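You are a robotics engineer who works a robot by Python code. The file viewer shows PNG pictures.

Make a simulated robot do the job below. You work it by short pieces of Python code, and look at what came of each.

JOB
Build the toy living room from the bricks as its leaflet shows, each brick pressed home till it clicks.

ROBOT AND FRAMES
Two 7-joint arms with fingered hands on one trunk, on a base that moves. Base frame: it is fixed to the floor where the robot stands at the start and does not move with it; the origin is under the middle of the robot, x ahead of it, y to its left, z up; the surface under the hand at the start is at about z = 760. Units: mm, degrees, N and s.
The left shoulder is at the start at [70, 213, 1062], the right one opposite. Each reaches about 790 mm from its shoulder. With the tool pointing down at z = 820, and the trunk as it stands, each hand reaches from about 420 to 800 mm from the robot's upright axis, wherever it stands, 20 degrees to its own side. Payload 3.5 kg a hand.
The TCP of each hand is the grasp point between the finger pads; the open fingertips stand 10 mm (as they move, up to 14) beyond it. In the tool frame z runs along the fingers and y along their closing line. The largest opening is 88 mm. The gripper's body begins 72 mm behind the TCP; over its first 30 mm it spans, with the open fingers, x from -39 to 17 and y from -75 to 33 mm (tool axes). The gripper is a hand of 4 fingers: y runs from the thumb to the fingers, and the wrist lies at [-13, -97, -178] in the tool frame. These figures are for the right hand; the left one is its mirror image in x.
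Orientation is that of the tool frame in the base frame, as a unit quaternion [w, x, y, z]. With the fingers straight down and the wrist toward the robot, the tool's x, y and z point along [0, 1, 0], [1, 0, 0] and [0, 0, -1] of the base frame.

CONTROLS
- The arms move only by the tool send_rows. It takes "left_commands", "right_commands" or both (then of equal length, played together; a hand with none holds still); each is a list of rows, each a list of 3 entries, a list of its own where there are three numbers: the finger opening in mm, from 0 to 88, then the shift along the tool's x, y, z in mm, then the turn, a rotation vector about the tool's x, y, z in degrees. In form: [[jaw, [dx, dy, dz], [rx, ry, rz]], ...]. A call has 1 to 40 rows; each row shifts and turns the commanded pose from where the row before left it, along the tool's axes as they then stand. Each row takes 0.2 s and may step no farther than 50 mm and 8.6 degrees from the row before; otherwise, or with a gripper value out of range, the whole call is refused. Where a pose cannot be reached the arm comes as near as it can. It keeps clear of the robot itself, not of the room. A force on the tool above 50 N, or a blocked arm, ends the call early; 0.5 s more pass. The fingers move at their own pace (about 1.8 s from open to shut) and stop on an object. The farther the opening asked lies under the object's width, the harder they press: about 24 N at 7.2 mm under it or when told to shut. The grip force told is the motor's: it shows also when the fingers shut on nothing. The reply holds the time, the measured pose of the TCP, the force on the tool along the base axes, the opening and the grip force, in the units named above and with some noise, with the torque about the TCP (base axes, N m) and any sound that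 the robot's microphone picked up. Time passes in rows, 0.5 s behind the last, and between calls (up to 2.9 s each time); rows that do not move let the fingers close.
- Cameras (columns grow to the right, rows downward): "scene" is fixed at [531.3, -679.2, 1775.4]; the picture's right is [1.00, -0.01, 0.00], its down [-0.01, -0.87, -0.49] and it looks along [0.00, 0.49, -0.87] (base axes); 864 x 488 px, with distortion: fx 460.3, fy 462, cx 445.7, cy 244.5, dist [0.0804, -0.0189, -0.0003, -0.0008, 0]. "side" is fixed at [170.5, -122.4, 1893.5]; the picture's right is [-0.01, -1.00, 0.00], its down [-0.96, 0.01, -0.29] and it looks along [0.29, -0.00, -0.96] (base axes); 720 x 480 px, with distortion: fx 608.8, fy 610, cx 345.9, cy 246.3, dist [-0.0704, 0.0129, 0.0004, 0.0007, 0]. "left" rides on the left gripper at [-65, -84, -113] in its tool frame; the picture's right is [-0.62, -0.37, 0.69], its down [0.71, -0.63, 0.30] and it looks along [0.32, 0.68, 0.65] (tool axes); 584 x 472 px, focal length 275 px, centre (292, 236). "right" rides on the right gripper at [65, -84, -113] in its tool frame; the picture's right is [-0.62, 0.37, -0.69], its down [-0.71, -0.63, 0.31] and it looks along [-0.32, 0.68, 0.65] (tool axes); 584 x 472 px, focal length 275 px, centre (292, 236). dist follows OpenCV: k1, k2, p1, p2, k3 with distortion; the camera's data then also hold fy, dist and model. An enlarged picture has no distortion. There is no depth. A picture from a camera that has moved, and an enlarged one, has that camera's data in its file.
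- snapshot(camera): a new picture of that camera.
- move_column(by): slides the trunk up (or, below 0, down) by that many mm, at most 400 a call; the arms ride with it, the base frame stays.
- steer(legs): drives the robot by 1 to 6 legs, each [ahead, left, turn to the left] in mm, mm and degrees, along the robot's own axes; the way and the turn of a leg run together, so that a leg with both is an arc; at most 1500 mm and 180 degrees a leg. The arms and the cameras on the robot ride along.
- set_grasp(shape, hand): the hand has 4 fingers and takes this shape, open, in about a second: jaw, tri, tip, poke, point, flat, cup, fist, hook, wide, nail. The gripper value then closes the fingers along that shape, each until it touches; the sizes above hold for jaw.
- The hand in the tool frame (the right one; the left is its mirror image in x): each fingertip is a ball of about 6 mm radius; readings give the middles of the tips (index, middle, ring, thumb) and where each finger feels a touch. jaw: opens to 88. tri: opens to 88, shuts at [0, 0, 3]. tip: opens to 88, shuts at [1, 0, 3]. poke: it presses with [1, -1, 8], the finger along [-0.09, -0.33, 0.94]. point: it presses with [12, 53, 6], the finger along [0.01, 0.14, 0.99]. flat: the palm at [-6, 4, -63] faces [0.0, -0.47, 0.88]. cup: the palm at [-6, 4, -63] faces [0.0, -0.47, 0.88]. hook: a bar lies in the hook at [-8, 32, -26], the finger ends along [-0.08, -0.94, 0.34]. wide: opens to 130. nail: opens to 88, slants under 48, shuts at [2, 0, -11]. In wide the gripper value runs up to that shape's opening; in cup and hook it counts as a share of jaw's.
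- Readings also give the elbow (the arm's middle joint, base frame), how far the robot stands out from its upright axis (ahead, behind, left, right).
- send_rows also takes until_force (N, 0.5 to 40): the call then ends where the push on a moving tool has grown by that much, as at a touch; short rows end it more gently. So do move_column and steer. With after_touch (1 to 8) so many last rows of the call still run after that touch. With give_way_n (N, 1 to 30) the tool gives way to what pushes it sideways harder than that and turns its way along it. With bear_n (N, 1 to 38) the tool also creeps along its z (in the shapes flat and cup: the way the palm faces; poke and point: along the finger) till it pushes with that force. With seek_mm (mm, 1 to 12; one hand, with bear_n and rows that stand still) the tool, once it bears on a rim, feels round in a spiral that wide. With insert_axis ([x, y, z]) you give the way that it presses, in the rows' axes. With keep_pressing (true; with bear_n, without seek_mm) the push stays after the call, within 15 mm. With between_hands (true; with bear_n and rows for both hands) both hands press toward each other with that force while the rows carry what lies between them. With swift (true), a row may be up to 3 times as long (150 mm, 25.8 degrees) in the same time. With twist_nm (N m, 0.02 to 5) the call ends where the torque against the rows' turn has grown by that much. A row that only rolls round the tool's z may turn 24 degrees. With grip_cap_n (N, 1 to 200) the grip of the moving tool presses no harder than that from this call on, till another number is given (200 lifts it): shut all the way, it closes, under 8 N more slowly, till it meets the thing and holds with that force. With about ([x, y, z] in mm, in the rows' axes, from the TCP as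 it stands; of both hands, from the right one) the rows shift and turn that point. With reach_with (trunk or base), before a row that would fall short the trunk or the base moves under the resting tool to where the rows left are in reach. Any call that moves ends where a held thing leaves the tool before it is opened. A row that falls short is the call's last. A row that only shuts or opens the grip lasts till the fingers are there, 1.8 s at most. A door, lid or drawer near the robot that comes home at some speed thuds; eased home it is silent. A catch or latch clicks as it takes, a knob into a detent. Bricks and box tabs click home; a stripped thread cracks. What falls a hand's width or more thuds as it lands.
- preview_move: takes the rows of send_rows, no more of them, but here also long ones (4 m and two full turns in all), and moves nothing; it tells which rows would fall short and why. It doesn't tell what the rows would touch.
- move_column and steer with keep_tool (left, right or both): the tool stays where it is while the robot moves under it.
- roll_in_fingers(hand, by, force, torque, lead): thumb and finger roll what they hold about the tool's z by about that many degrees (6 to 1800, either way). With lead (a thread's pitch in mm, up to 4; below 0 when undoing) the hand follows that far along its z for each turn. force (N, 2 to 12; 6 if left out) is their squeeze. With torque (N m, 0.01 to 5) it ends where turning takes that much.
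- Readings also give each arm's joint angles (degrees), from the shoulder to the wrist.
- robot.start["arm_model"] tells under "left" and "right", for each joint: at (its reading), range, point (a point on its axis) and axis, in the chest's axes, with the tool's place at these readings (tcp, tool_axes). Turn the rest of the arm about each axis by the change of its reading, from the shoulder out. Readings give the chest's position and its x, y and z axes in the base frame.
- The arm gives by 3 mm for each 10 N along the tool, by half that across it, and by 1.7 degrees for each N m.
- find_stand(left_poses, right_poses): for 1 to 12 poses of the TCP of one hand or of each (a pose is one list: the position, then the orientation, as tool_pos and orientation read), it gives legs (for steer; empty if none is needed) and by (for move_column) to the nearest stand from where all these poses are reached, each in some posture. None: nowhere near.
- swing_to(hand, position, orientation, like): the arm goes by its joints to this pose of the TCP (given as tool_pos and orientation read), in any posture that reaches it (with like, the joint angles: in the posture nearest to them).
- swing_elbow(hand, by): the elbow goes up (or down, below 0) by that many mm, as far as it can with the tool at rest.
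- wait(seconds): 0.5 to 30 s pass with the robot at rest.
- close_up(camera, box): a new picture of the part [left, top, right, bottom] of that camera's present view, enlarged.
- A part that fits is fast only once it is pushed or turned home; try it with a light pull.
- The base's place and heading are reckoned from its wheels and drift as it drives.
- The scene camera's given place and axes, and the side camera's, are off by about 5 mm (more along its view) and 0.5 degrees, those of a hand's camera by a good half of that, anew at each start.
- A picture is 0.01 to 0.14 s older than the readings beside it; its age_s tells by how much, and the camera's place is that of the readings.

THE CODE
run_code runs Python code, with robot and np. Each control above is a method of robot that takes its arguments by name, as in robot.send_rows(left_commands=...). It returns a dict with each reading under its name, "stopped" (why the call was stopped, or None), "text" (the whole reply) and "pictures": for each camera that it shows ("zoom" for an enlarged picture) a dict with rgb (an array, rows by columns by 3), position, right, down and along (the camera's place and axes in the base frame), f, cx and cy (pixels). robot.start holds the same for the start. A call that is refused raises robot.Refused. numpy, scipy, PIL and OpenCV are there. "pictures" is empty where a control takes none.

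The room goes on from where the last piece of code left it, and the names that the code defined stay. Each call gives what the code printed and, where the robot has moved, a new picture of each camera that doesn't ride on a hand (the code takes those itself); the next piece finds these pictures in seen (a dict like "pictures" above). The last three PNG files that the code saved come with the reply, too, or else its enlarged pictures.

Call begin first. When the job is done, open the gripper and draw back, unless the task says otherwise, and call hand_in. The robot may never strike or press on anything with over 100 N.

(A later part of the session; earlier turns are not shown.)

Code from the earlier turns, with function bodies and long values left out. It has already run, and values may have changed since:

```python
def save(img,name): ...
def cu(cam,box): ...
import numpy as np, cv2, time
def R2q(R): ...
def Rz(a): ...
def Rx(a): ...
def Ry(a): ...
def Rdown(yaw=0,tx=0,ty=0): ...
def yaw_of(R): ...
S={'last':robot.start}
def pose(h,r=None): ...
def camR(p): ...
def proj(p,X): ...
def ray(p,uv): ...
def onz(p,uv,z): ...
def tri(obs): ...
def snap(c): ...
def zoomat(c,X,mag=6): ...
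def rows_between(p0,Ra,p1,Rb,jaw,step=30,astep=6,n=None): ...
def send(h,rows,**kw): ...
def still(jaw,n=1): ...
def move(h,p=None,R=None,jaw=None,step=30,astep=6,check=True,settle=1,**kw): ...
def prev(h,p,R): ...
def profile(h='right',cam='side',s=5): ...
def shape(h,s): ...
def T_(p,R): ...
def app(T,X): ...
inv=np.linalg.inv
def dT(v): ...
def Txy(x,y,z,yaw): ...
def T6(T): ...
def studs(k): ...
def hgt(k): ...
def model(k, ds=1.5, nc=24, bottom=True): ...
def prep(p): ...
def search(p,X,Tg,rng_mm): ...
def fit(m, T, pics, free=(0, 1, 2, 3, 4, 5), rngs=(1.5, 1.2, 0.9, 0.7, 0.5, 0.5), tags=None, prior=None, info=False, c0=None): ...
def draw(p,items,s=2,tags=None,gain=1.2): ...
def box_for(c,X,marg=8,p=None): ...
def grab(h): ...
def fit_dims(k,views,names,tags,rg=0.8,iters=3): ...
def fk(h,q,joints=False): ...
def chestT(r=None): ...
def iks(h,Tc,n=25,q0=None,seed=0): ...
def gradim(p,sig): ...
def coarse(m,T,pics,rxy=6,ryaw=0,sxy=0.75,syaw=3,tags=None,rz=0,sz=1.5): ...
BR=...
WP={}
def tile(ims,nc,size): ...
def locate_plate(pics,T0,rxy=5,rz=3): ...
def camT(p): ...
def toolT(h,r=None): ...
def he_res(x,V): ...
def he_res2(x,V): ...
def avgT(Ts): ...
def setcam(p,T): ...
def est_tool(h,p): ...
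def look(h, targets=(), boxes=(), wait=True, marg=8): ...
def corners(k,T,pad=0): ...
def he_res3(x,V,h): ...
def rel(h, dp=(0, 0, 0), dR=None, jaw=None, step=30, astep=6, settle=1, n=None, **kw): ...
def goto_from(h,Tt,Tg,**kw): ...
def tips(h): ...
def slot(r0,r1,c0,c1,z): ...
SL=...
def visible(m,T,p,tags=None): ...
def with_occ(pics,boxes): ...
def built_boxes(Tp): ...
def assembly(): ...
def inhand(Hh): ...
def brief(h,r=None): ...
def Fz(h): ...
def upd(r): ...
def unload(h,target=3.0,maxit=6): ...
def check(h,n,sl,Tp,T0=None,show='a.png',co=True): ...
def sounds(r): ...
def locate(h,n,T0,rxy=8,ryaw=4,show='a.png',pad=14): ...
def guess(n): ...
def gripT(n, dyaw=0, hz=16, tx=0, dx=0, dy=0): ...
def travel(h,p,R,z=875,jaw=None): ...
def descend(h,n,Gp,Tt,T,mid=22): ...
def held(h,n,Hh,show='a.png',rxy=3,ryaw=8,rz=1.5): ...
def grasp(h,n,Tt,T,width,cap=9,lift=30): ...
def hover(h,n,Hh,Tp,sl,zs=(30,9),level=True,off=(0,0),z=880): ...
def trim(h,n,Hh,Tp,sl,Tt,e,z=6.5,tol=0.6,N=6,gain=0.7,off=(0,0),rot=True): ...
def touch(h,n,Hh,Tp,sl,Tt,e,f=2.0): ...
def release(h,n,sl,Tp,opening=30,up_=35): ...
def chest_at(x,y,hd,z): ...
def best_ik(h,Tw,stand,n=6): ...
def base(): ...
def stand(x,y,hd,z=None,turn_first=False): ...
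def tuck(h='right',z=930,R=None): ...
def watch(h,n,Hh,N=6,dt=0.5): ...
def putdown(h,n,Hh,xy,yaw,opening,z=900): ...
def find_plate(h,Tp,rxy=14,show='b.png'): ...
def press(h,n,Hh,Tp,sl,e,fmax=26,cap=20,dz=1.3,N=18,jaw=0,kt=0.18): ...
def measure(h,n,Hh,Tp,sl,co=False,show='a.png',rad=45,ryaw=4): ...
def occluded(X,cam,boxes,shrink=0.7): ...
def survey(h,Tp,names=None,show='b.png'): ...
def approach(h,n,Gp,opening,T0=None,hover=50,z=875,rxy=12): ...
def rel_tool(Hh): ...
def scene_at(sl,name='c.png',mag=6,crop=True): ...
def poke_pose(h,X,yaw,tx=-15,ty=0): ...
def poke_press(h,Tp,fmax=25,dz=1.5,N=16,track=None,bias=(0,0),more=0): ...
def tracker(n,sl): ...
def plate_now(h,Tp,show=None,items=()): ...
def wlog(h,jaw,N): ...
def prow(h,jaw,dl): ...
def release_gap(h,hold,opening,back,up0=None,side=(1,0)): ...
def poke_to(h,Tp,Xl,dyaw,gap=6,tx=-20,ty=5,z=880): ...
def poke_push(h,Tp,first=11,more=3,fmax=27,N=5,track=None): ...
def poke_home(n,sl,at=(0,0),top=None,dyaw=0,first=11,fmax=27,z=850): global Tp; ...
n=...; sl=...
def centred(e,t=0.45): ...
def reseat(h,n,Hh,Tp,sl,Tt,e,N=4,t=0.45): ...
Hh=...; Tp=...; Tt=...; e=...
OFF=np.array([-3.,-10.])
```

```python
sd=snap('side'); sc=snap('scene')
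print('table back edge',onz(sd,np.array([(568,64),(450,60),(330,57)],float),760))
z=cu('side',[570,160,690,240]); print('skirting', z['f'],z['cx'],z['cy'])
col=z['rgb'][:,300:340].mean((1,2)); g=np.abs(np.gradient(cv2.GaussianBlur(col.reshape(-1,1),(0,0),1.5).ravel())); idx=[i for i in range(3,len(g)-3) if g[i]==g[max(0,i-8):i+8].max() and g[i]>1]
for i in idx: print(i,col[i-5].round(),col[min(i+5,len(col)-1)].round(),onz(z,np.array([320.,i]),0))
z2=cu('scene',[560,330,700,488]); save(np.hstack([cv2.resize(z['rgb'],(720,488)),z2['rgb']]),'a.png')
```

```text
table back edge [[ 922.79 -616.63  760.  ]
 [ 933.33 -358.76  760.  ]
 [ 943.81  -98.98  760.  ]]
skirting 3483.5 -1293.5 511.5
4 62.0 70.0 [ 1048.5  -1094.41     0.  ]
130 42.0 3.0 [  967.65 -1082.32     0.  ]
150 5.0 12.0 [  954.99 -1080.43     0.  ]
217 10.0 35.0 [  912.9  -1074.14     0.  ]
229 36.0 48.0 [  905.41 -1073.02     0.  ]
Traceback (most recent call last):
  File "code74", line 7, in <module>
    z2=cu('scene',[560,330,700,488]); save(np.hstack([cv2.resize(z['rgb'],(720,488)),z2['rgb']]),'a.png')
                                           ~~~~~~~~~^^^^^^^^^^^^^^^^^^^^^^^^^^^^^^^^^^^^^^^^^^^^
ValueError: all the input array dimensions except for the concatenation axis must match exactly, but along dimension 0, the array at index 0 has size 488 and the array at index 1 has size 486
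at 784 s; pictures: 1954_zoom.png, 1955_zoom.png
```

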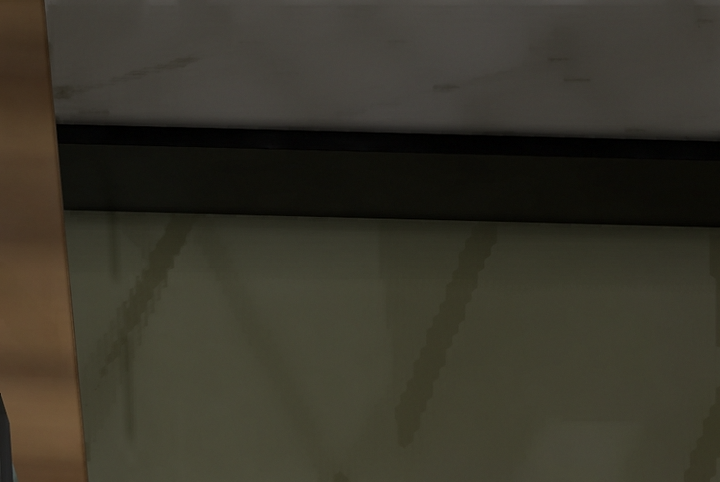

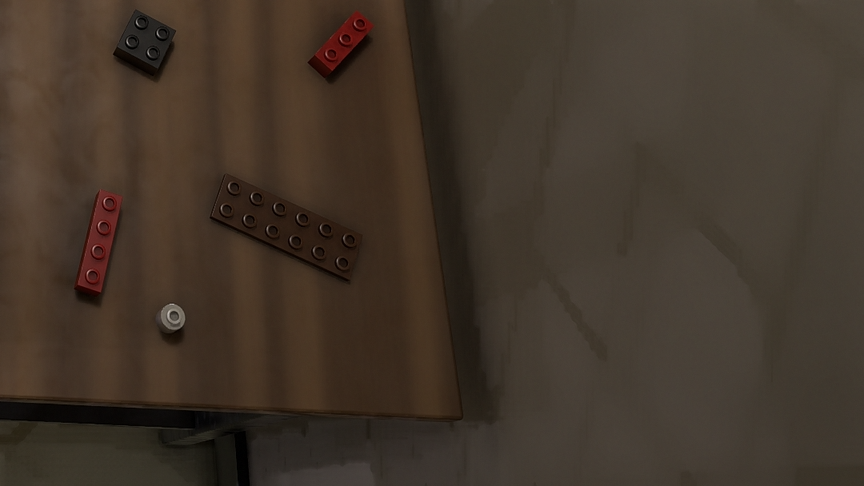

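```python
import inspect
import types
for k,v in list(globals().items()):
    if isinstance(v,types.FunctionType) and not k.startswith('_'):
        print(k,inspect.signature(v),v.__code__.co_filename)
print(SL)
print({k:(np.round(v[:3,3],1)) for k,v in WP.items()})
r1=robot.snapshot(camera='scene'); r2=robot.snapshot(camera='side')
from PIL import Image
Image.fromarray(r1['pictures']['scene']['rgb']).save('a.png'); Image.fromarray(r2['pictures']['side']['rgb']).save('b.png')
```

```text
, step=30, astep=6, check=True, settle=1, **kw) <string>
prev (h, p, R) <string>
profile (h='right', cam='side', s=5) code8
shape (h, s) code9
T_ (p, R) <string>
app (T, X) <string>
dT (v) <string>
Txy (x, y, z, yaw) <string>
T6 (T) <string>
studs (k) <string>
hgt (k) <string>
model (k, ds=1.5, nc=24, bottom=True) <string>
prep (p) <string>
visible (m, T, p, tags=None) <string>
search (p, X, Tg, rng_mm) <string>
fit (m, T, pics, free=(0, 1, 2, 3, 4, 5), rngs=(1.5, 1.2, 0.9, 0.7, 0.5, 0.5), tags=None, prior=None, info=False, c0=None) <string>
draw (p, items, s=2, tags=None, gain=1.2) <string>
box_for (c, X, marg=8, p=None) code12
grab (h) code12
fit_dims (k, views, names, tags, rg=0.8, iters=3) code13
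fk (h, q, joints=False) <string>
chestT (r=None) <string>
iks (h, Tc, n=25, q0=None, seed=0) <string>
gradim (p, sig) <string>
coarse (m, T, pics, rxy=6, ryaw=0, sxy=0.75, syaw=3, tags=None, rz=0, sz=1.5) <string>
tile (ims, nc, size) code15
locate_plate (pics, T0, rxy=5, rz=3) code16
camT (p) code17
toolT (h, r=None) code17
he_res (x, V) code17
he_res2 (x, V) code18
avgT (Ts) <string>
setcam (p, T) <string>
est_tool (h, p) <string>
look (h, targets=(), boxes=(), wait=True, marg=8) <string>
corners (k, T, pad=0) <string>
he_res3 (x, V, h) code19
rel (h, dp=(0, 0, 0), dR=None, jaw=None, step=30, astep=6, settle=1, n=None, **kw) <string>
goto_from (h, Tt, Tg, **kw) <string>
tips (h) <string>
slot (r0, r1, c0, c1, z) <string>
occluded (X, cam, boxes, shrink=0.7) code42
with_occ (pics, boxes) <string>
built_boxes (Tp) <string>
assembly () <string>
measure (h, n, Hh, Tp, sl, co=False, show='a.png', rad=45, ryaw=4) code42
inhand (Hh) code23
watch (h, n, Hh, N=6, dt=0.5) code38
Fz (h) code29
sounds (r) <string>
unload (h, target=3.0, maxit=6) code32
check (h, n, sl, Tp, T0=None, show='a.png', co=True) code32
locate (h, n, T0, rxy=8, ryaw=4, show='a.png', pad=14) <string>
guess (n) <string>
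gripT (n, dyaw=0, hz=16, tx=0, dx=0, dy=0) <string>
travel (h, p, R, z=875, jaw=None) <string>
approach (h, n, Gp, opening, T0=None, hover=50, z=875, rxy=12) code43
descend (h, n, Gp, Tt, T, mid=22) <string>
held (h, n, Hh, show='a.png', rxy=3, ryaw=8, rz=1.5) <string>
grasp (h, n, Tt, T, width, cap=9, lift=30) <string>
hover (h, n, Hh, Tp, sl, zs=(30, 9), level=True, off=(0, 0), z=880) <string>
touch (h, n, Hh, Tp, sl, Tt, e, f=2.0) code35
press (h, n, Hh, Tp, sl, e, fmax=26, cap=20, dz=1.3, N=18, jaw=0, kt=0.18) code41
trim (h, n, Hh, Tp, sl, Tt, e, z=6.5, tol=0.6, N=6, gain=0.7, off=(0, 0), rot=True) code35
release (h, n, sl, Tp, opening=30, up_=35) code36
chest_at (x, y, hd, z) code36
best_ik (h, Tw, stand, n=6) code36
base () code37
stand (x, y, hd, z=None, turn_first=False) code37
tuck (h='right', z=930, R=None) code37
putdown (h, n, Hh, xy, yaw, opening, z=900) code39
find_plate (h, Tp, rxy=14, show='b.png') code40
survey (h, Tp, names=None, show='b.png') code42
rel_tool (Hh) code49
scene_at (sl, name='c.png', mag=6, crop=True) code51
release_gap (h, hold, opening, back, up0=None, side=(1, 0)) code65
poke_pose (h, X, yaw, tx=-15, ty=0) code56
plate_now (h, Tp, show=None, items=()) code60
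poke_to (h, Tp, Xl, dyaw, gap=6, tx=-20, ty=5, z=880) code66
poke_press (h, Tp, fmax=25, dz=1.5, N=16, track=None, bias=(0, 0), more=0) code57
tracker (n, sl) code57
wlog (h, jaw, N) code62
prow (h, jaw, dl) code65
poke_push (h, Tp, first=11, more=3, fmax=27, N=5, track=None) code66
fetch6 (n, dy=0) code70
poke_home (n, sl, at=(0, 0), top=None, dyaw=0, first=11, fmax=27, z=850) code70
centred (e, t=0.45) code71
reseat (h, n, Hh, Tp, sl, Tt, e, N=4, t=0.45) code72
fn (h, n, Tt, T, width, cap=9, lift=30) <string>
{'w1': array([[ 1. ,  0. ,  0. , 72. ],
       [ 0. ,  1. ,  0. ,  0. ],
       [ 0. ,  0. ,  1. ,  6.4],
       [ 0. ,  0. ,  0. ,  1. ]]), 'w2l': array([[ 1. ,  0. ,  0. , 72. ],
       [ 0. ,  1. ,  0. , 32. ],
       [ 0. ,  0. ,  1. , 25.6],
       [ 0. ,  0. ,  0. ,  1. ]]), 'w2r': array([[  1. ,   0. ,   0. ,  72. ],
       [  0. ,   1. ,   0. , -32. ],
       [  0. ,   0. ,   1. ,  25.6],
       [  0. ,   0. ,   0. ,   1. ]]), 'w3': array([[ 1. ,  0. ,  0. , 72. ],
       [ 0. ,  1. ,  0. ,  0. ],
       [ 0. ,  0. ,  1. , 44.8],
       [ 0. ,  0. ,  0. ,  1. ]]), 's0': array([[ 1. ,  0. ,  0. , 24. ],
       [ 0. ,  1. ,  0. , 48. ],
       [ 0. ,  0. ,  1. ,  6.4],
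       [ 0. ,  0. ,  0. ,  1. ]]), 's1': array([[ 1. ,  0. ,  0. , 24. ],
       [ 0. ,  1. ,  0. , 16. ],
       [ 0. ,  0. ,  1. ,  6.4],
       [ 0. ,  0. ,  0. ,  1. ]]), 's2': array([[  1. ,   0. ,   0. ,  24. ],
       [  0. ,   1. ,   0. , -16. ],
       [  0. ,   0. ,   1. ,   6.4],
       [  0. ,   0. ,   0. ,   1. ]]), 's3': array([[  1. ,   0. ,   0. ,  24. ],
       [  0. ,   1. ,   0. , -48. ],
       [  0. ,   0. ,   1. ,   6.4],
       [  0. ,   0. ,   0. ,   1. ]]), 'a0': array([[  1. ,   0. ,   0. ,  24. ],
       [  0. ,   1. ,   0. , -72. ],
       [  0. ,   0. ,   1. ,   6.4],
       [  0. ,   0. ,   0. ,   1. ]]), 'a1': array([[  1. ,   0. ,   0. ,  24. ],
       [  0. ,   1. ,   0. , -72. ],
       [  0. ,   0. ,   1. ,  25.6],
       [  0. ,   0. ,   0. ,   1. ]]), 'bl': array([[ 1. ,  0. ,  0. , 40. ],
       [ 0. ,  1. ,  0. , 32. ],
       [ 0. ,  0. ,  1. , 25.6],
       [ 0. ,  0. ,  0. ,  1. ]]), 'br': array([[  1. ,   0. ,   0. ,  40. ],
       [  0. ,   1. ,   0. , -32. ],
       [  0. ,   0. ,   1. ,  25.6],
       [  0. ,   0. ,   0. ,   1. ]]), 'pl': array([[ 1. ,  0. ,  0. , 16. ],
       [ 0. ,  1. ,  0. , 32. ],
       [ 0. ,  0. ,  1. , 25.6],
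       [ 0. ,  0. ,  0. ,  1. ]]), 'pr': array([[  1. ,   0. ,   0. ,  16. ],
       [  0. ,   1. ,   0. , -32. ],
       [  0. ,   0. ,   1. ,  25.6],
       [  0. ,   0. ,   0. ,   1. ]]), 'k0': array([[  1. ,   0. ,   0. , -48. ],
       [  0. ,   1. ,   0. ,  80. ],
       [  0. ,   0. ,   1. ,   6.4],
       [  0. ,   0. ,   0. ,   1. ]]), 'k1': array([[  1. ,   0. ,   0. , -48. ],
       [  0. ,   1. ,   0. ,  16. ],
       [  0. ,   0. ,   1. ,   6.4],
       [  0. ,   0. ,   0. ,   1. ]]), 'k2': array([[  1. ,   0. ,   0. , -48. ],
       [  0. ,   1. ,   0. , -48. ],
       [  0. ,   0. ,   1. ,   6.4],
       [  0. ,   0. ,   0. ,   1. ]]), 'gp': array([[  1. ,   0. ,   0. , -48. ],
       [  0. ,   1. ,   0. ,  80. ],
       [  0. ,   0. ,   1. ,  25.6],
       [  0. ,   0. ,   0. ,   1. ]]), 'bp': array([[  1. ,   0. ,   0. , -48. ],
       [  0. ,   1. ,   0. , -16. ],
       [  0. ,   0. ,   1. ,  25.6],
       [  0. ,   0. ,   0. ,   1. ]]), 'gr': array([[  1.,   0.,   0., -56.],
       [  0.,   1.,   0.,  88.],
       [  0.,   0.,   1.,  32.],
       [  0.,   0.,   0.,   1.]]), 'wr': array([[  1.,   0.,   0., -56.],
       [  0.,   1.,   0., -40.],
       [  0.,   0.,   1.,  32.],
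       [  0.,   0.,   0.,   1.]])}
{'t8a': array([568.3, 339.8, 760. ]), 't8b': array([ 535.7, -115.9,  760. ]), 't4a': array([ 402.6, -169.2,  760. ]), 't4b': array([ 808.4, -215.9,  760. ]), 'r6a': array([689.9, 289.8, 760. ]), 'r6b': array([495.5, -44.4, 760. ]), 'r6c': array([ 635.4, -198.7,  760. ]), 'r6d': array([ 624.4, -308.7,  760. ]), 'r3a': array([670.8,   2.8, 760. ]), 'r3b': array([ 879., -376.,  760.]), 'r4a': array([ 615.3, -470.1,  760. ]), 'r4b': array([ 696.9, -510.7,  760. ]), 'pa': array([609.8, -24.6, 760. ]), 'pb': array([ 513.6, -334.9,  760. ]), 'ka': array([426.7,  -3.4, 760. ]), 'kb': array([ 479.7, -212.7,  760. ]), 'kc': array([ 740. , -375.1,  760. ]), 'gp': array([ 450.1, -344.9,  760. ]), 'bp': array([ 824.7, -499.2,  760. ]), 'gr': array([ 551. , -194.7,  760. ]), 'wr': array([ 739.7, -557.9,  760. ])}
at 784 s; pictures: a.png, b.png
```

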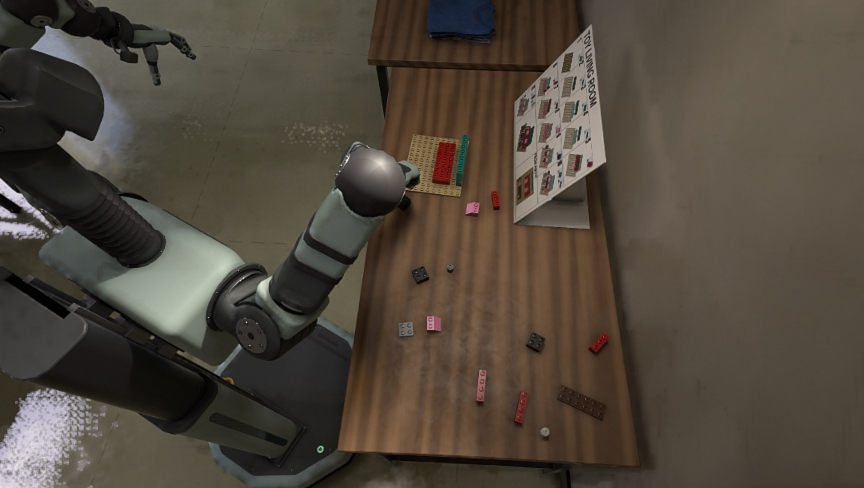

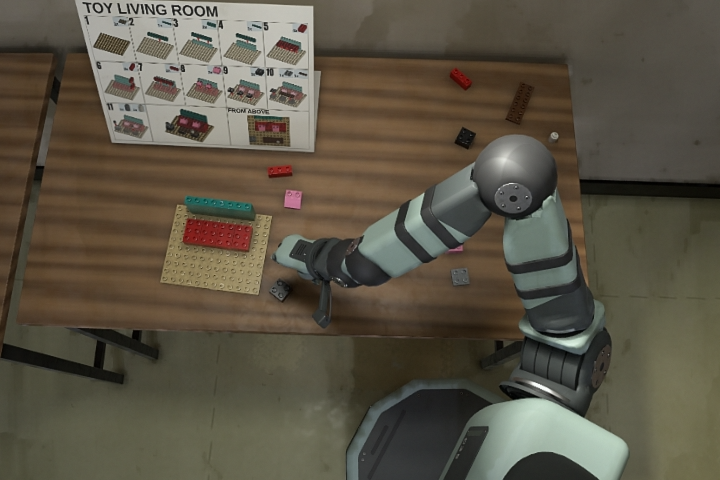

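```python
print(base(),OFF,BR['r3b'],T6(guess('r3b')))
Gp=gripT('r3b',0,16,tx=-6)
tg=guess('r3b')@Gp; print(T6(tg))
for st in [(41,-374,60,1060),(40,-400,60,1060),(55,-420,60,1060),(55,-440,55,1060)]:
    for dz in (0,50,100):
        t=tg.copy(); t[2,3]+=dz
        print(st,dz,best_ik('right',t,st))
print(S['last']['text'])
```

```text
[  41.4 -373.7   60. ] [ -3. -10.] ((3, 1, 'brick'), (460, 78)) [ 876.02 -386.01  759.3     0.      0.     42.85]
[ 876.02 -386.01  775.3   174.      0.    132.85]
(41, -374, 60, 1060) 0 (np.float64(46.80765489869557), array([115.89,  84.22,  31.94,  48.81,  19.05, -26.22, -84.28]), array([ 118.4 , -504.21,   -1.73]))
(41, -374, 60, 1060) 50 (np.float64(41.676305332279505), array([ 112.19,   86.63,   58.91,   46.6 ,   42.32,  -20.64, -102.29]), array([ 111.87, -505.28,    2.77]))
(41, -374, 60, 1060) 100 (np.float64(33.218469312165354), array([136.78,  59.26, -49.47,  48.78, -43.33, -24.35, -19.26]), array([ 171.08, -476.97,   84.21]))
(40, -400, 60, 1060) 0 (np.float64(46.15668080856711), array([118.48,  68.01, -15.38,  48.16, -24.31, -22.98, -38.43]), array([ 171.37, -488.64,   25.69]))
(40, -400, 60, 1060) 50 (np.float64(42.51780590271545), array([127.48,  61.09, -35.88,  49.86, -35.71, -21.36, -25.07]), array([ 182.81, -478.62,   60.15]))
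(40, -400, 60, 1060) 100 (np.float64(34.920300766519034), array([135.08,  56.81, -45.74,  50.68, -39.98, -23.64, -19.52]), array([ 183.17, -470.37,   88.84]))
(55, -420, 60, 1060) 0 (np.float64(54.2380003024064), array([104.34,  84.74,  51.98,  56.24,  26.18, -16.58, -87.06]), array([ 119.88, -503.92,   -4.22]))
(55, -420, 60, 1060) 50 (np.float64(39.64761567427266), array([130.35,  56.07, -39.98,  58.41, -35.36, -15.88, -24.75]), array([ 195.2 , -467.3 ,   80.77]))
(55, -420, 60, 1060) 100 (np.float64(36.25660196072107), array([133.74,  50.36, -51.08,  57.92, -43.71, -16.32, -15.5 ]), array([ 203.05, -453.67,  106.07]))
(55, -440, 55, 1060) 0 (np.float64(52.99998286539729), array([115.58,  58.47,  -6.14,  55.  , -16.32, -18.04, -40.02]), array([ 216.39, -465.28,   40.55]))
(55, -440, 55, 1060) 50 (np.float64(53.662503752805435), array([115.74,  74.17,  43.37,  56.69,  30.34, -16.69, -81.98]), array([ 166.07, -490.62,   25.16]))
(55, -440, 55, 1060) 100 (np.float64(38.667265107129936), array([123.6 ,  42.37, -45.21,  54.13, -45.33, -13.87,  -7.53]), array([ 248.38, -426.12,   97.09]))
time_s: 784.1
left_tool_pos: [-72.5, 178.0, 1025.7]
left_orientation: [-0.001, 0.261, 0.965, 0.002]
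left_contact_force: [0.6, 0.4, 0.4]
left_moment: [-0.03, 0.02, -0.01]
left_grip_width: 87.7
left_grasp_force: 0.1
left_shape: jaw
left_fingertips: [[-4.2, 49.1, 2.8], [9.6, 50.0, 3.3], [23.7, 50.1, -0.6], [0.0, -49.6, 1.2]]
left_joint angles: [168.8, 74.0, 47.8, 115.3, 84.0, -8.7, -52.5]
left_elbow: [-327.6, -37.5, 1158.6]
right_tool_pos: [432.8, -40.9, 876.7]
right_orientation: [0.001, 0.261, 0.965, 0.0]
right_contact_force: [-0.3, -0.3, 0.0]
right_moment: [0.0, -0.02, 0.0]
right_grip_width: 64.7
right_grasp_force: 0.1
right_shape: tip
right_fingertips: [[0.4, 36.6, 4.3], [-7.2, -2.7, -39.9], [-20.8, -5.2, -46.0], [0.9, -38.0, 2.6]]
right_joint angles: [144.7, 20.6, 27.6, 124.5, 33.3, 12.7, -2.7]
right_elbow: [431.4, -314.4, 1272.4]
trunk travel left (down, up): [-622.0, 218.0]
robot x, y, heading: [41.4, -373.7, 60.0]
stands out: [538.0, 265.0, 563.0, 372.0]
chest position: [41.9, -375.7, 1059.5]
chest axes: [[0.5034, 0.864, -0.0021], [-0.864, 0.5034, -0.0009], [0.0003, 0.0022, 1.0]]
at 784 s; pictures: none, as the robot has not moved
```

```python
h='right'; n='r3b'
Gp=gripT(n,0,16,tx=-6,dx=0)
Tt,T=approach(h,n,Gp,60,z=877,rxy=14)
brief(h)
```

```text
r3b at [ 873.63 -374.24  758.79    0.      0.     43.04] scores 0.58 0.89
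offset from survey [-5.39  1.77] joints [140.1, 65.5, -35.4, 54.5, -25.7, -25.6, -38.4]
right [ 875.9 -386.7  824.9] yaw 43.03 tilt [-5.9  -0.06] F [0.16, 0.07, 0.28] w 63.7 gf 0.2
at 790 s; pictures: scene, side, a.png
```

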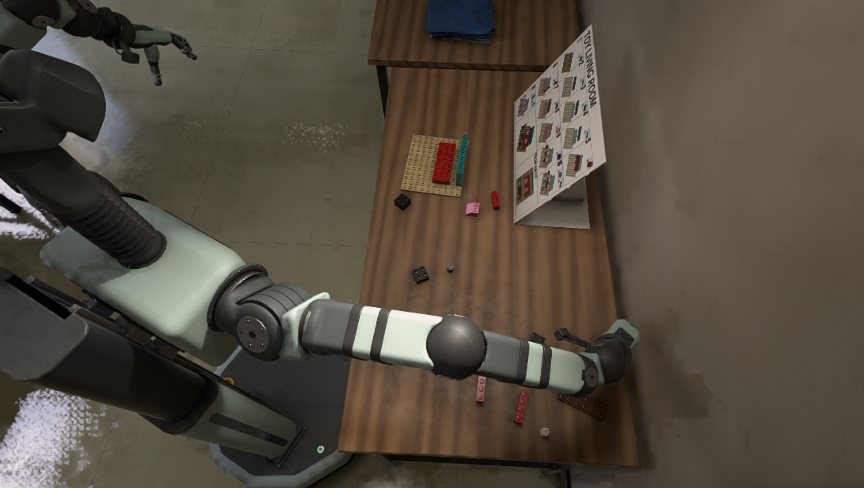

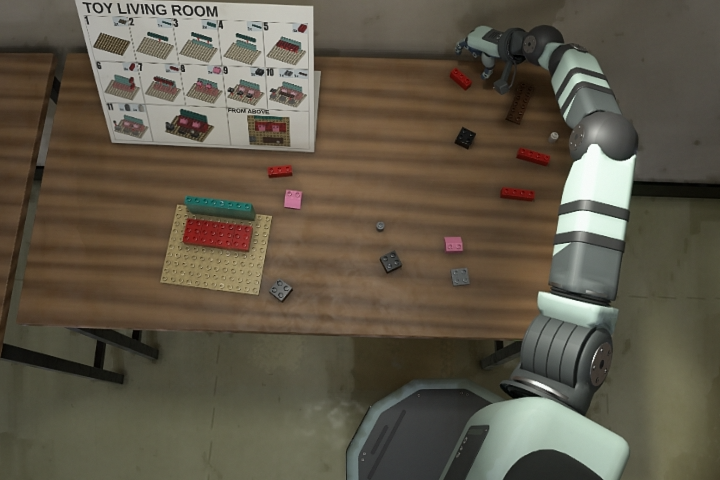

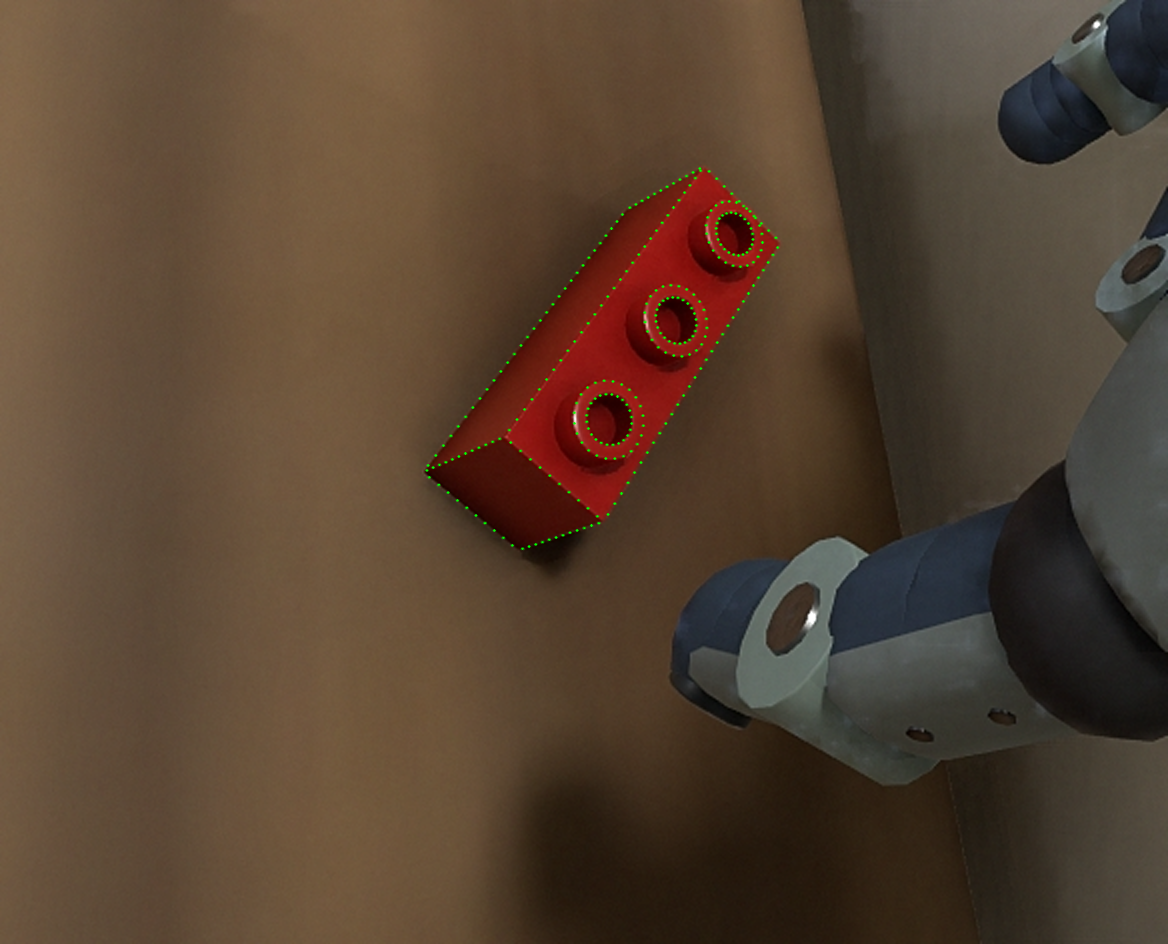

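```python
Gp=gripT(n,0,16.5,tx=-6,dx=-1.5,dy=-0.3)
Tt,T=descend(h,n,Gp,Tt,T)
tips(h)
```

```text
r3b at [ 874.24 -373.42  759.57    0.      0.     43.02] scores 0.47 0.82
right [ 873.5 -374.2  773.9] yaw 43.03 tilt [-5.9  -0.06] F [-0.5, 0.3, -1.0] w 63.7 gf 0.1  
r3b at [ 874.32 -374.13  758.49    0.      0.     43.  ] scores 0.45 0.80
grip error (brick frame) [-1.07  1.67 -0.71]
  tips [[0.4, 36.6, 4.3], [-7.7, -3.0, -39.0], [-21.1, -6.0, -46.8], [-0.8, -37.4, 2.8]] []
at 794 s; pictures: scene, side, a.png
```

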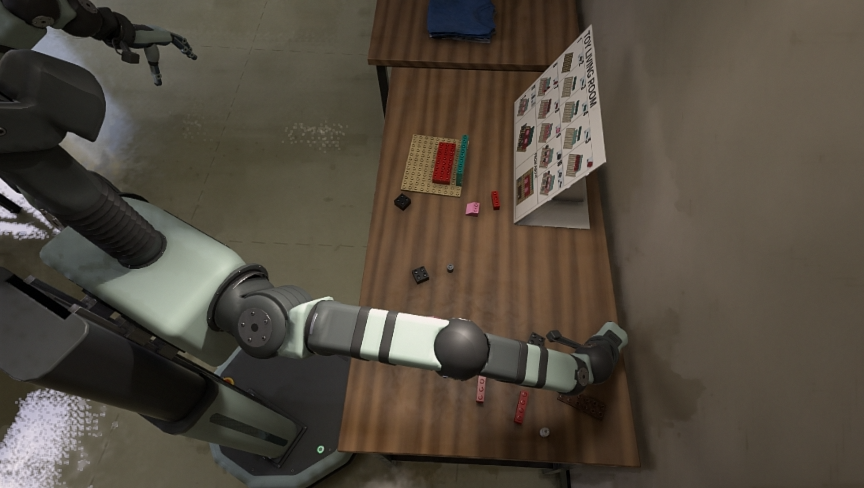

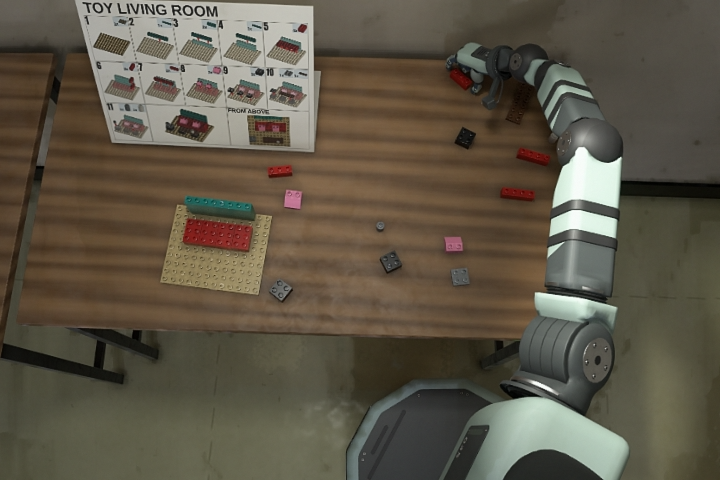

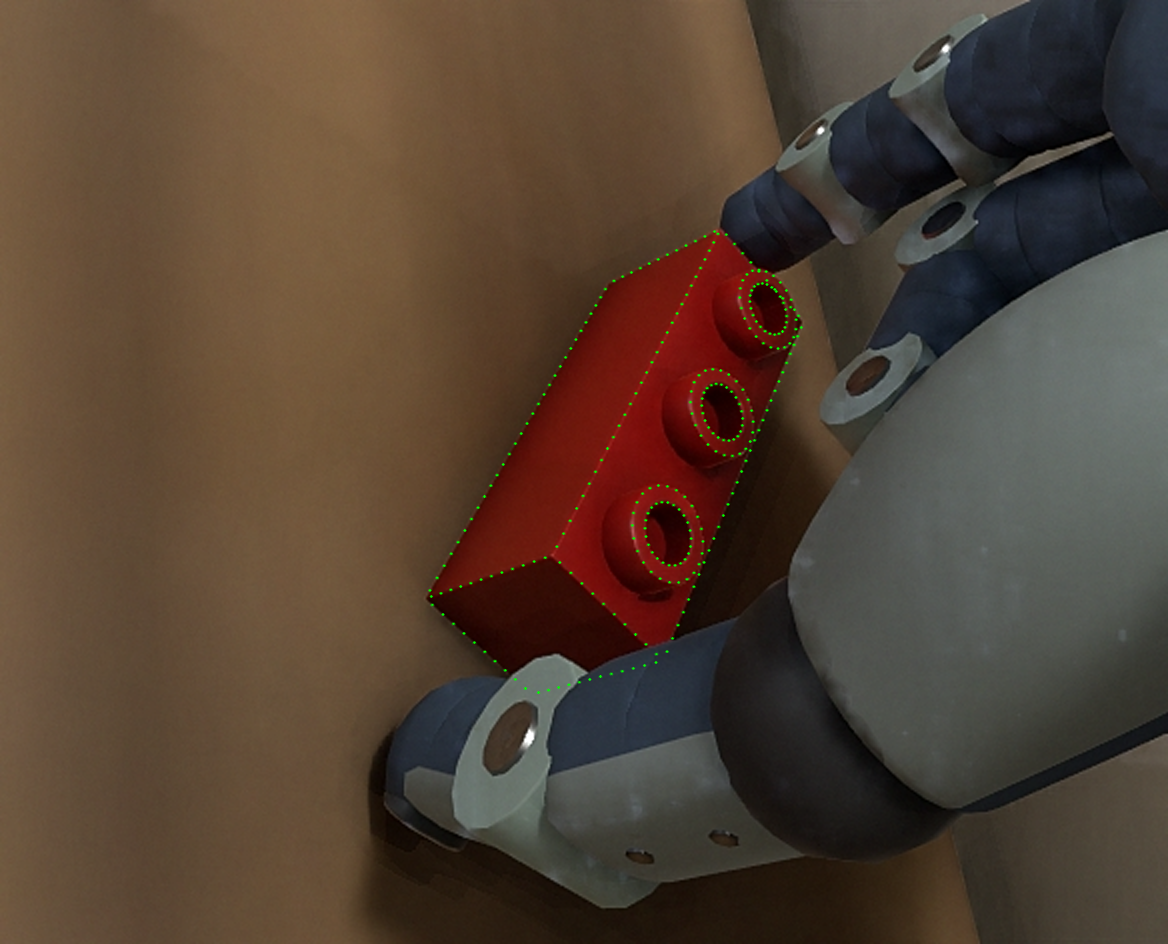

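```python
def fine(h,n,Gp,Tt,T,tol=0.7,N=3):
    for i in range(N):
        er=(inv(T)@Tt)[:3,3]-Gp[:3,3]
        if np.abs(er[:2]).max()<tol and abs(er[2])<1.2: break
        rel(h,T[:3,:3]@(-er*0.8),settle=2)
        Tt,T,s=locate(h,n,T,rxy=3,ryaw=2); print('grip error',(inv(T)@Tt)[:3,3]-Gp[:3,3])
    return Tt,T
Tt,T=fine(h,n,Gp,Tt,T)
Hh=grasp(h,n,Tt,T,48,cap=8); rel_tool(Hh); tips(h)
```

```text
r3b at [ 873.96 -373.35  759.15    0.      0.     43.  ] scores 0.49 0.81
grip error [-0.6   0.43  0.01]
right [ 873.6 -374.5  776.3] yaw 43.03 tilt [-5.9  -0.06] F [0.09, 0.2, -0.02] w 42.9 gf 8.6  
  tips [[-0.7, 27.8, 2.6], [-6.5, -2.5, -49.4], [-20.5, -3.6, -54.3], [0.1, -28.2, 2.3]] ['right_touch: [[-0.3, 24.9, 3.3], -, -, [-0.3, -23.7, 2.6]]']
held [ 874.16 -373.01  760.14   -0.36   -1.13   43.51] score 0.80 tool in brick [-0.99 -1.27 15.53]
right [ 875.  -375.7  806.6] yaw 43.03 tilt [-6.01 -0.02] F [-0.6, 0.1, 0.4] w 42.3 gf 7.9  
held [ 875.39 -374.33  789.63    0.81   -2.1    42.45] score 0.77 tool in brick [-1.35 -1.43 16.43]
tool in brick [-1.35 -1.43 16.43] lean [-3.93 -0.75 -0.57]
  tips [[-0.4, 27.6, 3.3], [-6.5, -2.5, -49.4], [-20.5, -3.6, -54.3], [0.3, -27.8, 3.7]] ['right_touch: [[0.0, 24.1, 3.0], -, -, [0.8, -24.1, 3.0]]']
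at 800 s; pictures: scene, side, a.png
```

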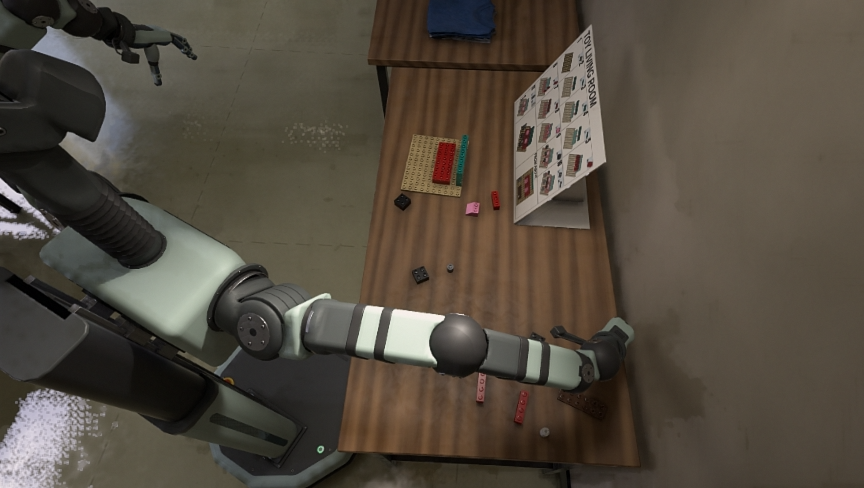

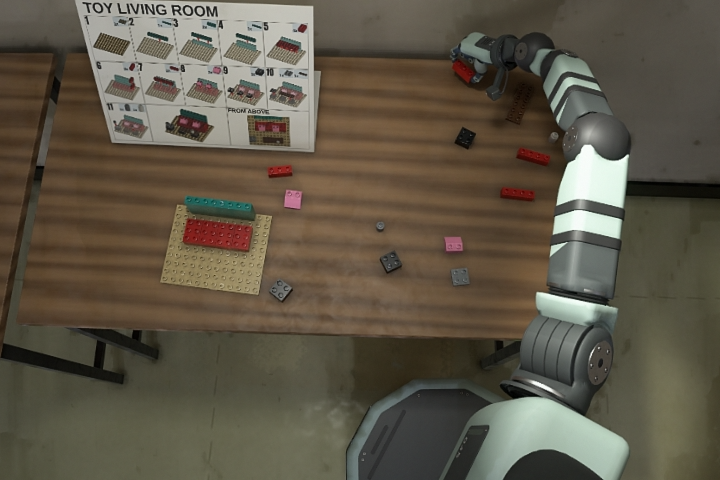

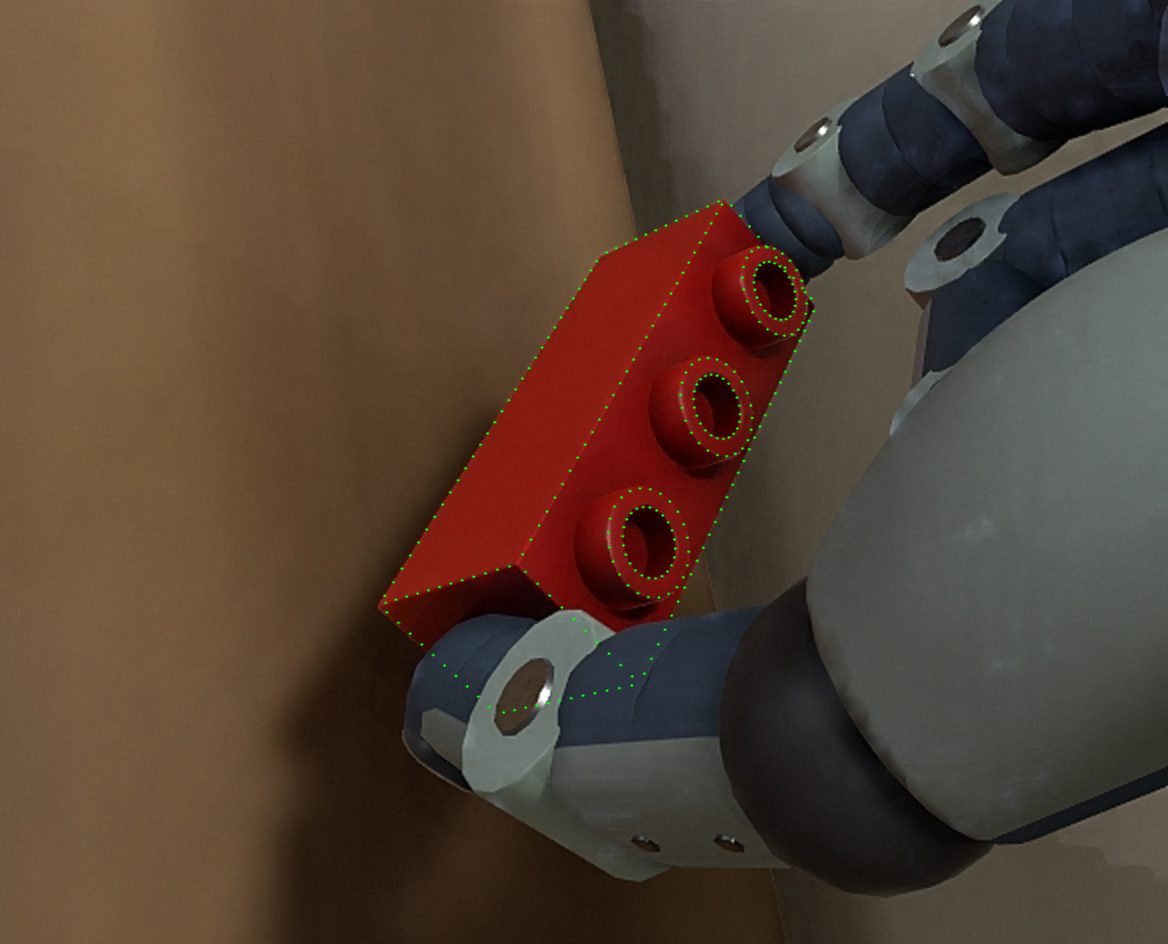

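```python
tuck(z=900)
brief(h)
stand(0,228,0,1140,turn_first=True)
brief(h)
move('right',[500,50,900],Rdown(-8,-5)); brief(h)
Hh=held(h,n,Hh); rel_tool(Hh)
Tp=find_plate('right',Tp)
print(S['last']['right_joint angles'])
```

```text
right [437.4 -31.7 901.3] yaw 59.87 tilt [0. 0.] F [0.3, 0.4, -0.2] w 41.9 gf 7.7  
base [  6.2 208.4  -1.2] None
chest [8.1, 206.4, 1140.0] None
right [504.5  34.4 982. ] yaw -0.81 tilt [ 0.16 -0.  ] F [-0.6, 1.8, -0.4] w 41.9 gf 8.0  
right [498.3  49.9 900.3] yaw -7.89 tilt [-5.19  0.2 ] F [0.4, -0.2, -0.3] w 41.4 gf 8.2  
held [500.86  50.57 884.68   0.38  -1.28  -7.66] score 0.81 tool in brick [-1.67 -1.24 15.84]
tool in brick [-1.67 -1.24 15.84] lean [-3.79 -0.04  0.17]
plate [516.17 106.16 759.17   0.1    0.06  -9.51] moved [ 2.59 -7.4  -0.82] 0.56 0.65
[140.2, -9.8, 11.4, 125.0, 15.8, 25.0, 23.8]
at 816 s; pictures: scene, side, a.png, b.png
```

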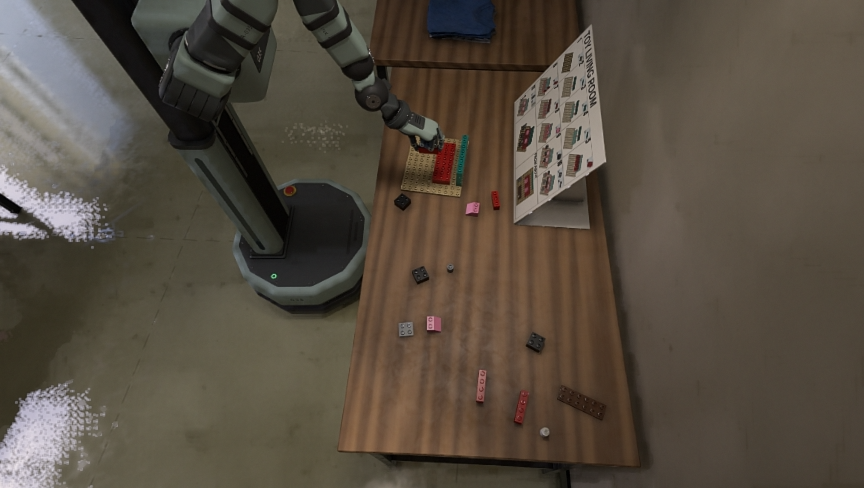

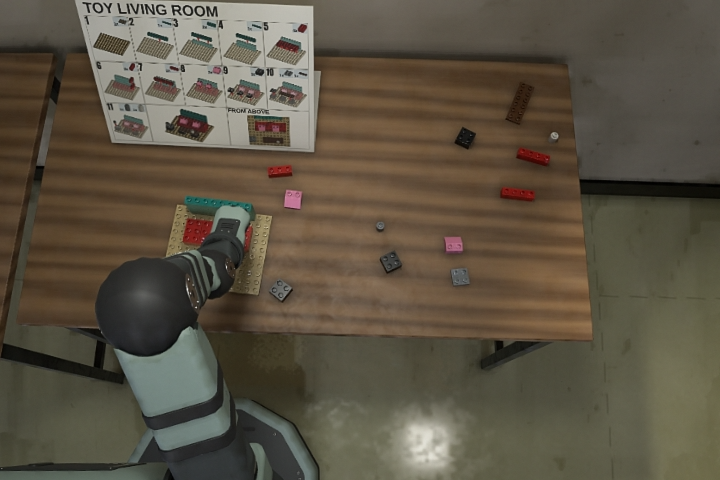

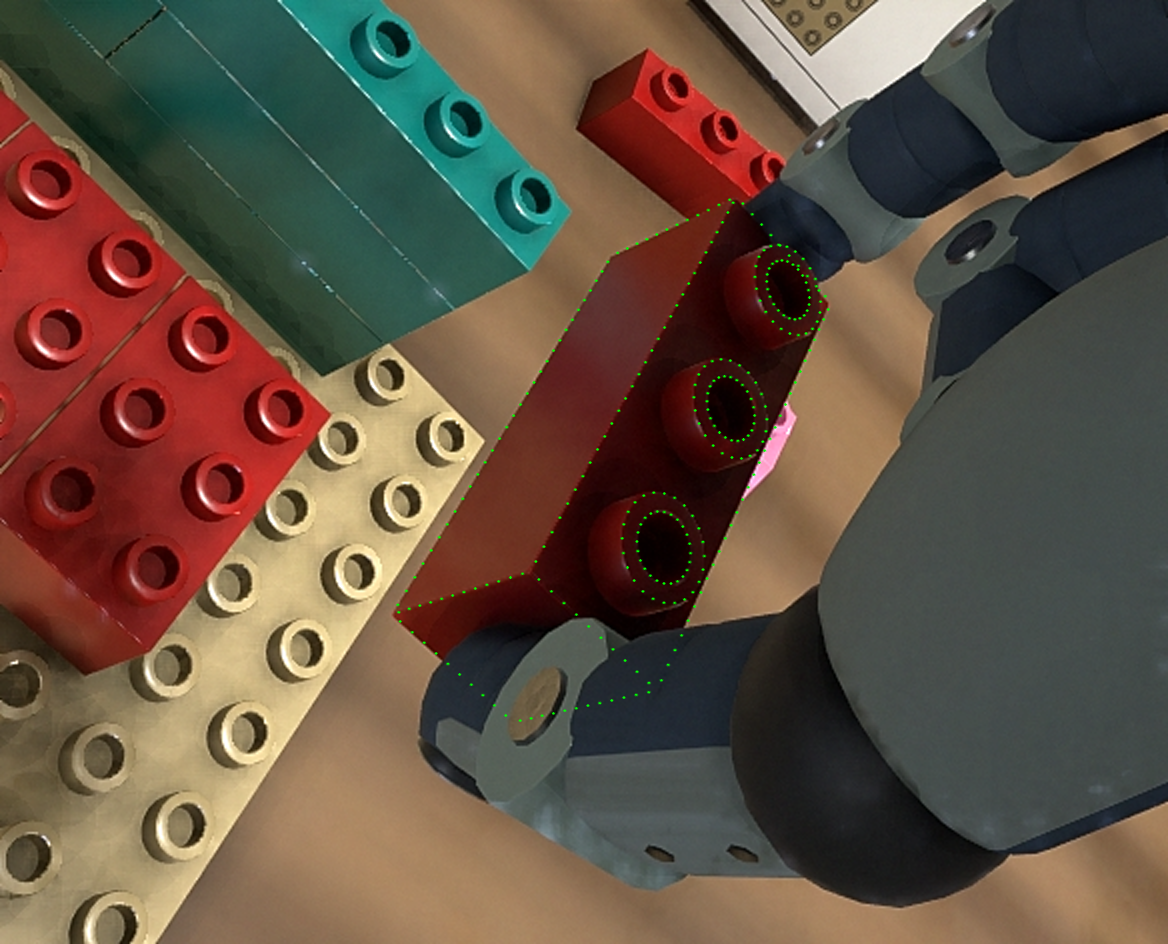

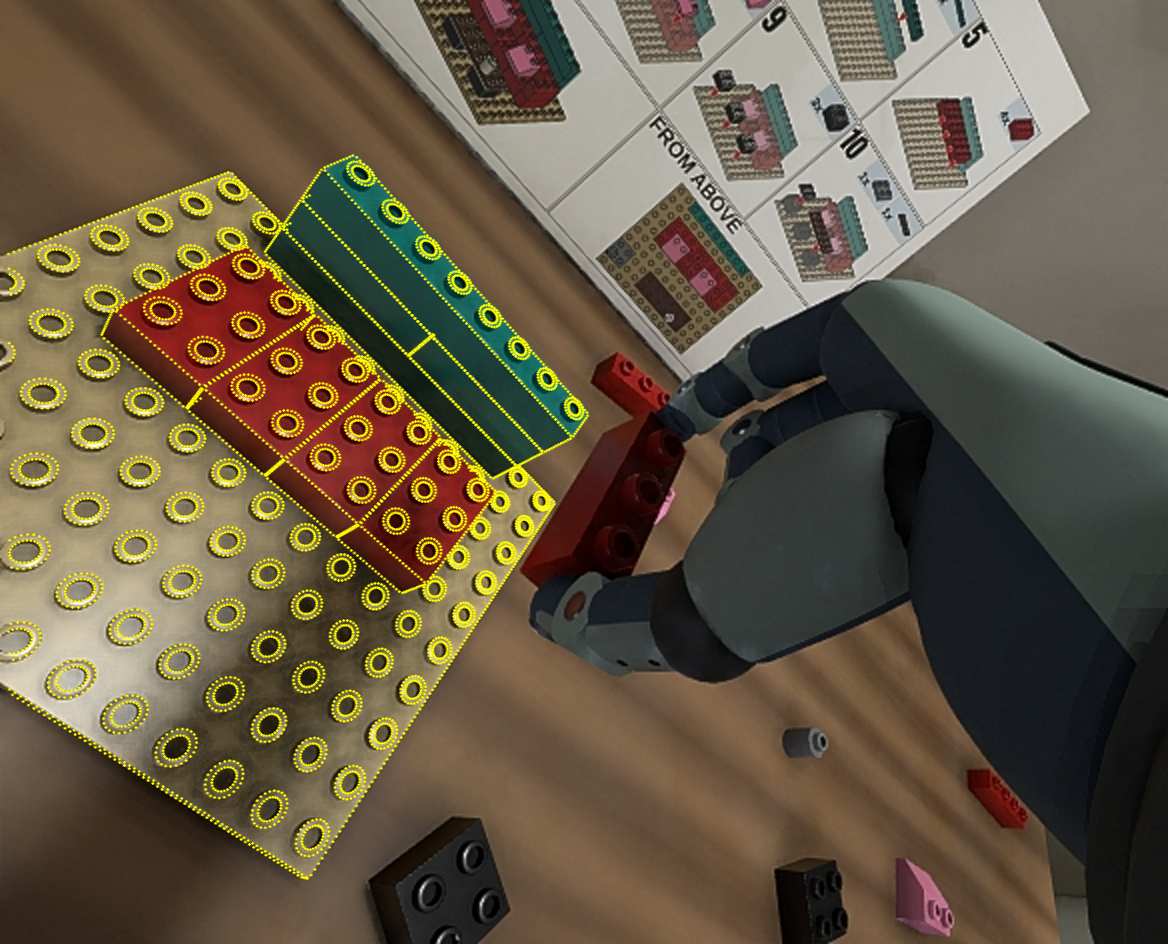

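```python
z=robot.close_up(camera='right',box=[290,80,390,180])['pictures']['zoom']['rgb']
Image.fromarray(z).rotate(45,resample=Image.BICUBIC,expand=True).save('a.png')
z=robot.close_up(camera='scene',box=[505,150,590,215])['pictures']['zoom']['rgb']
Image.fromarray(z).rotate(90,expand=True).save('b.png')
print(z.shape)
```

```text
(486, 864, 3)
at 816 s; pictures: a.png, b.png
```

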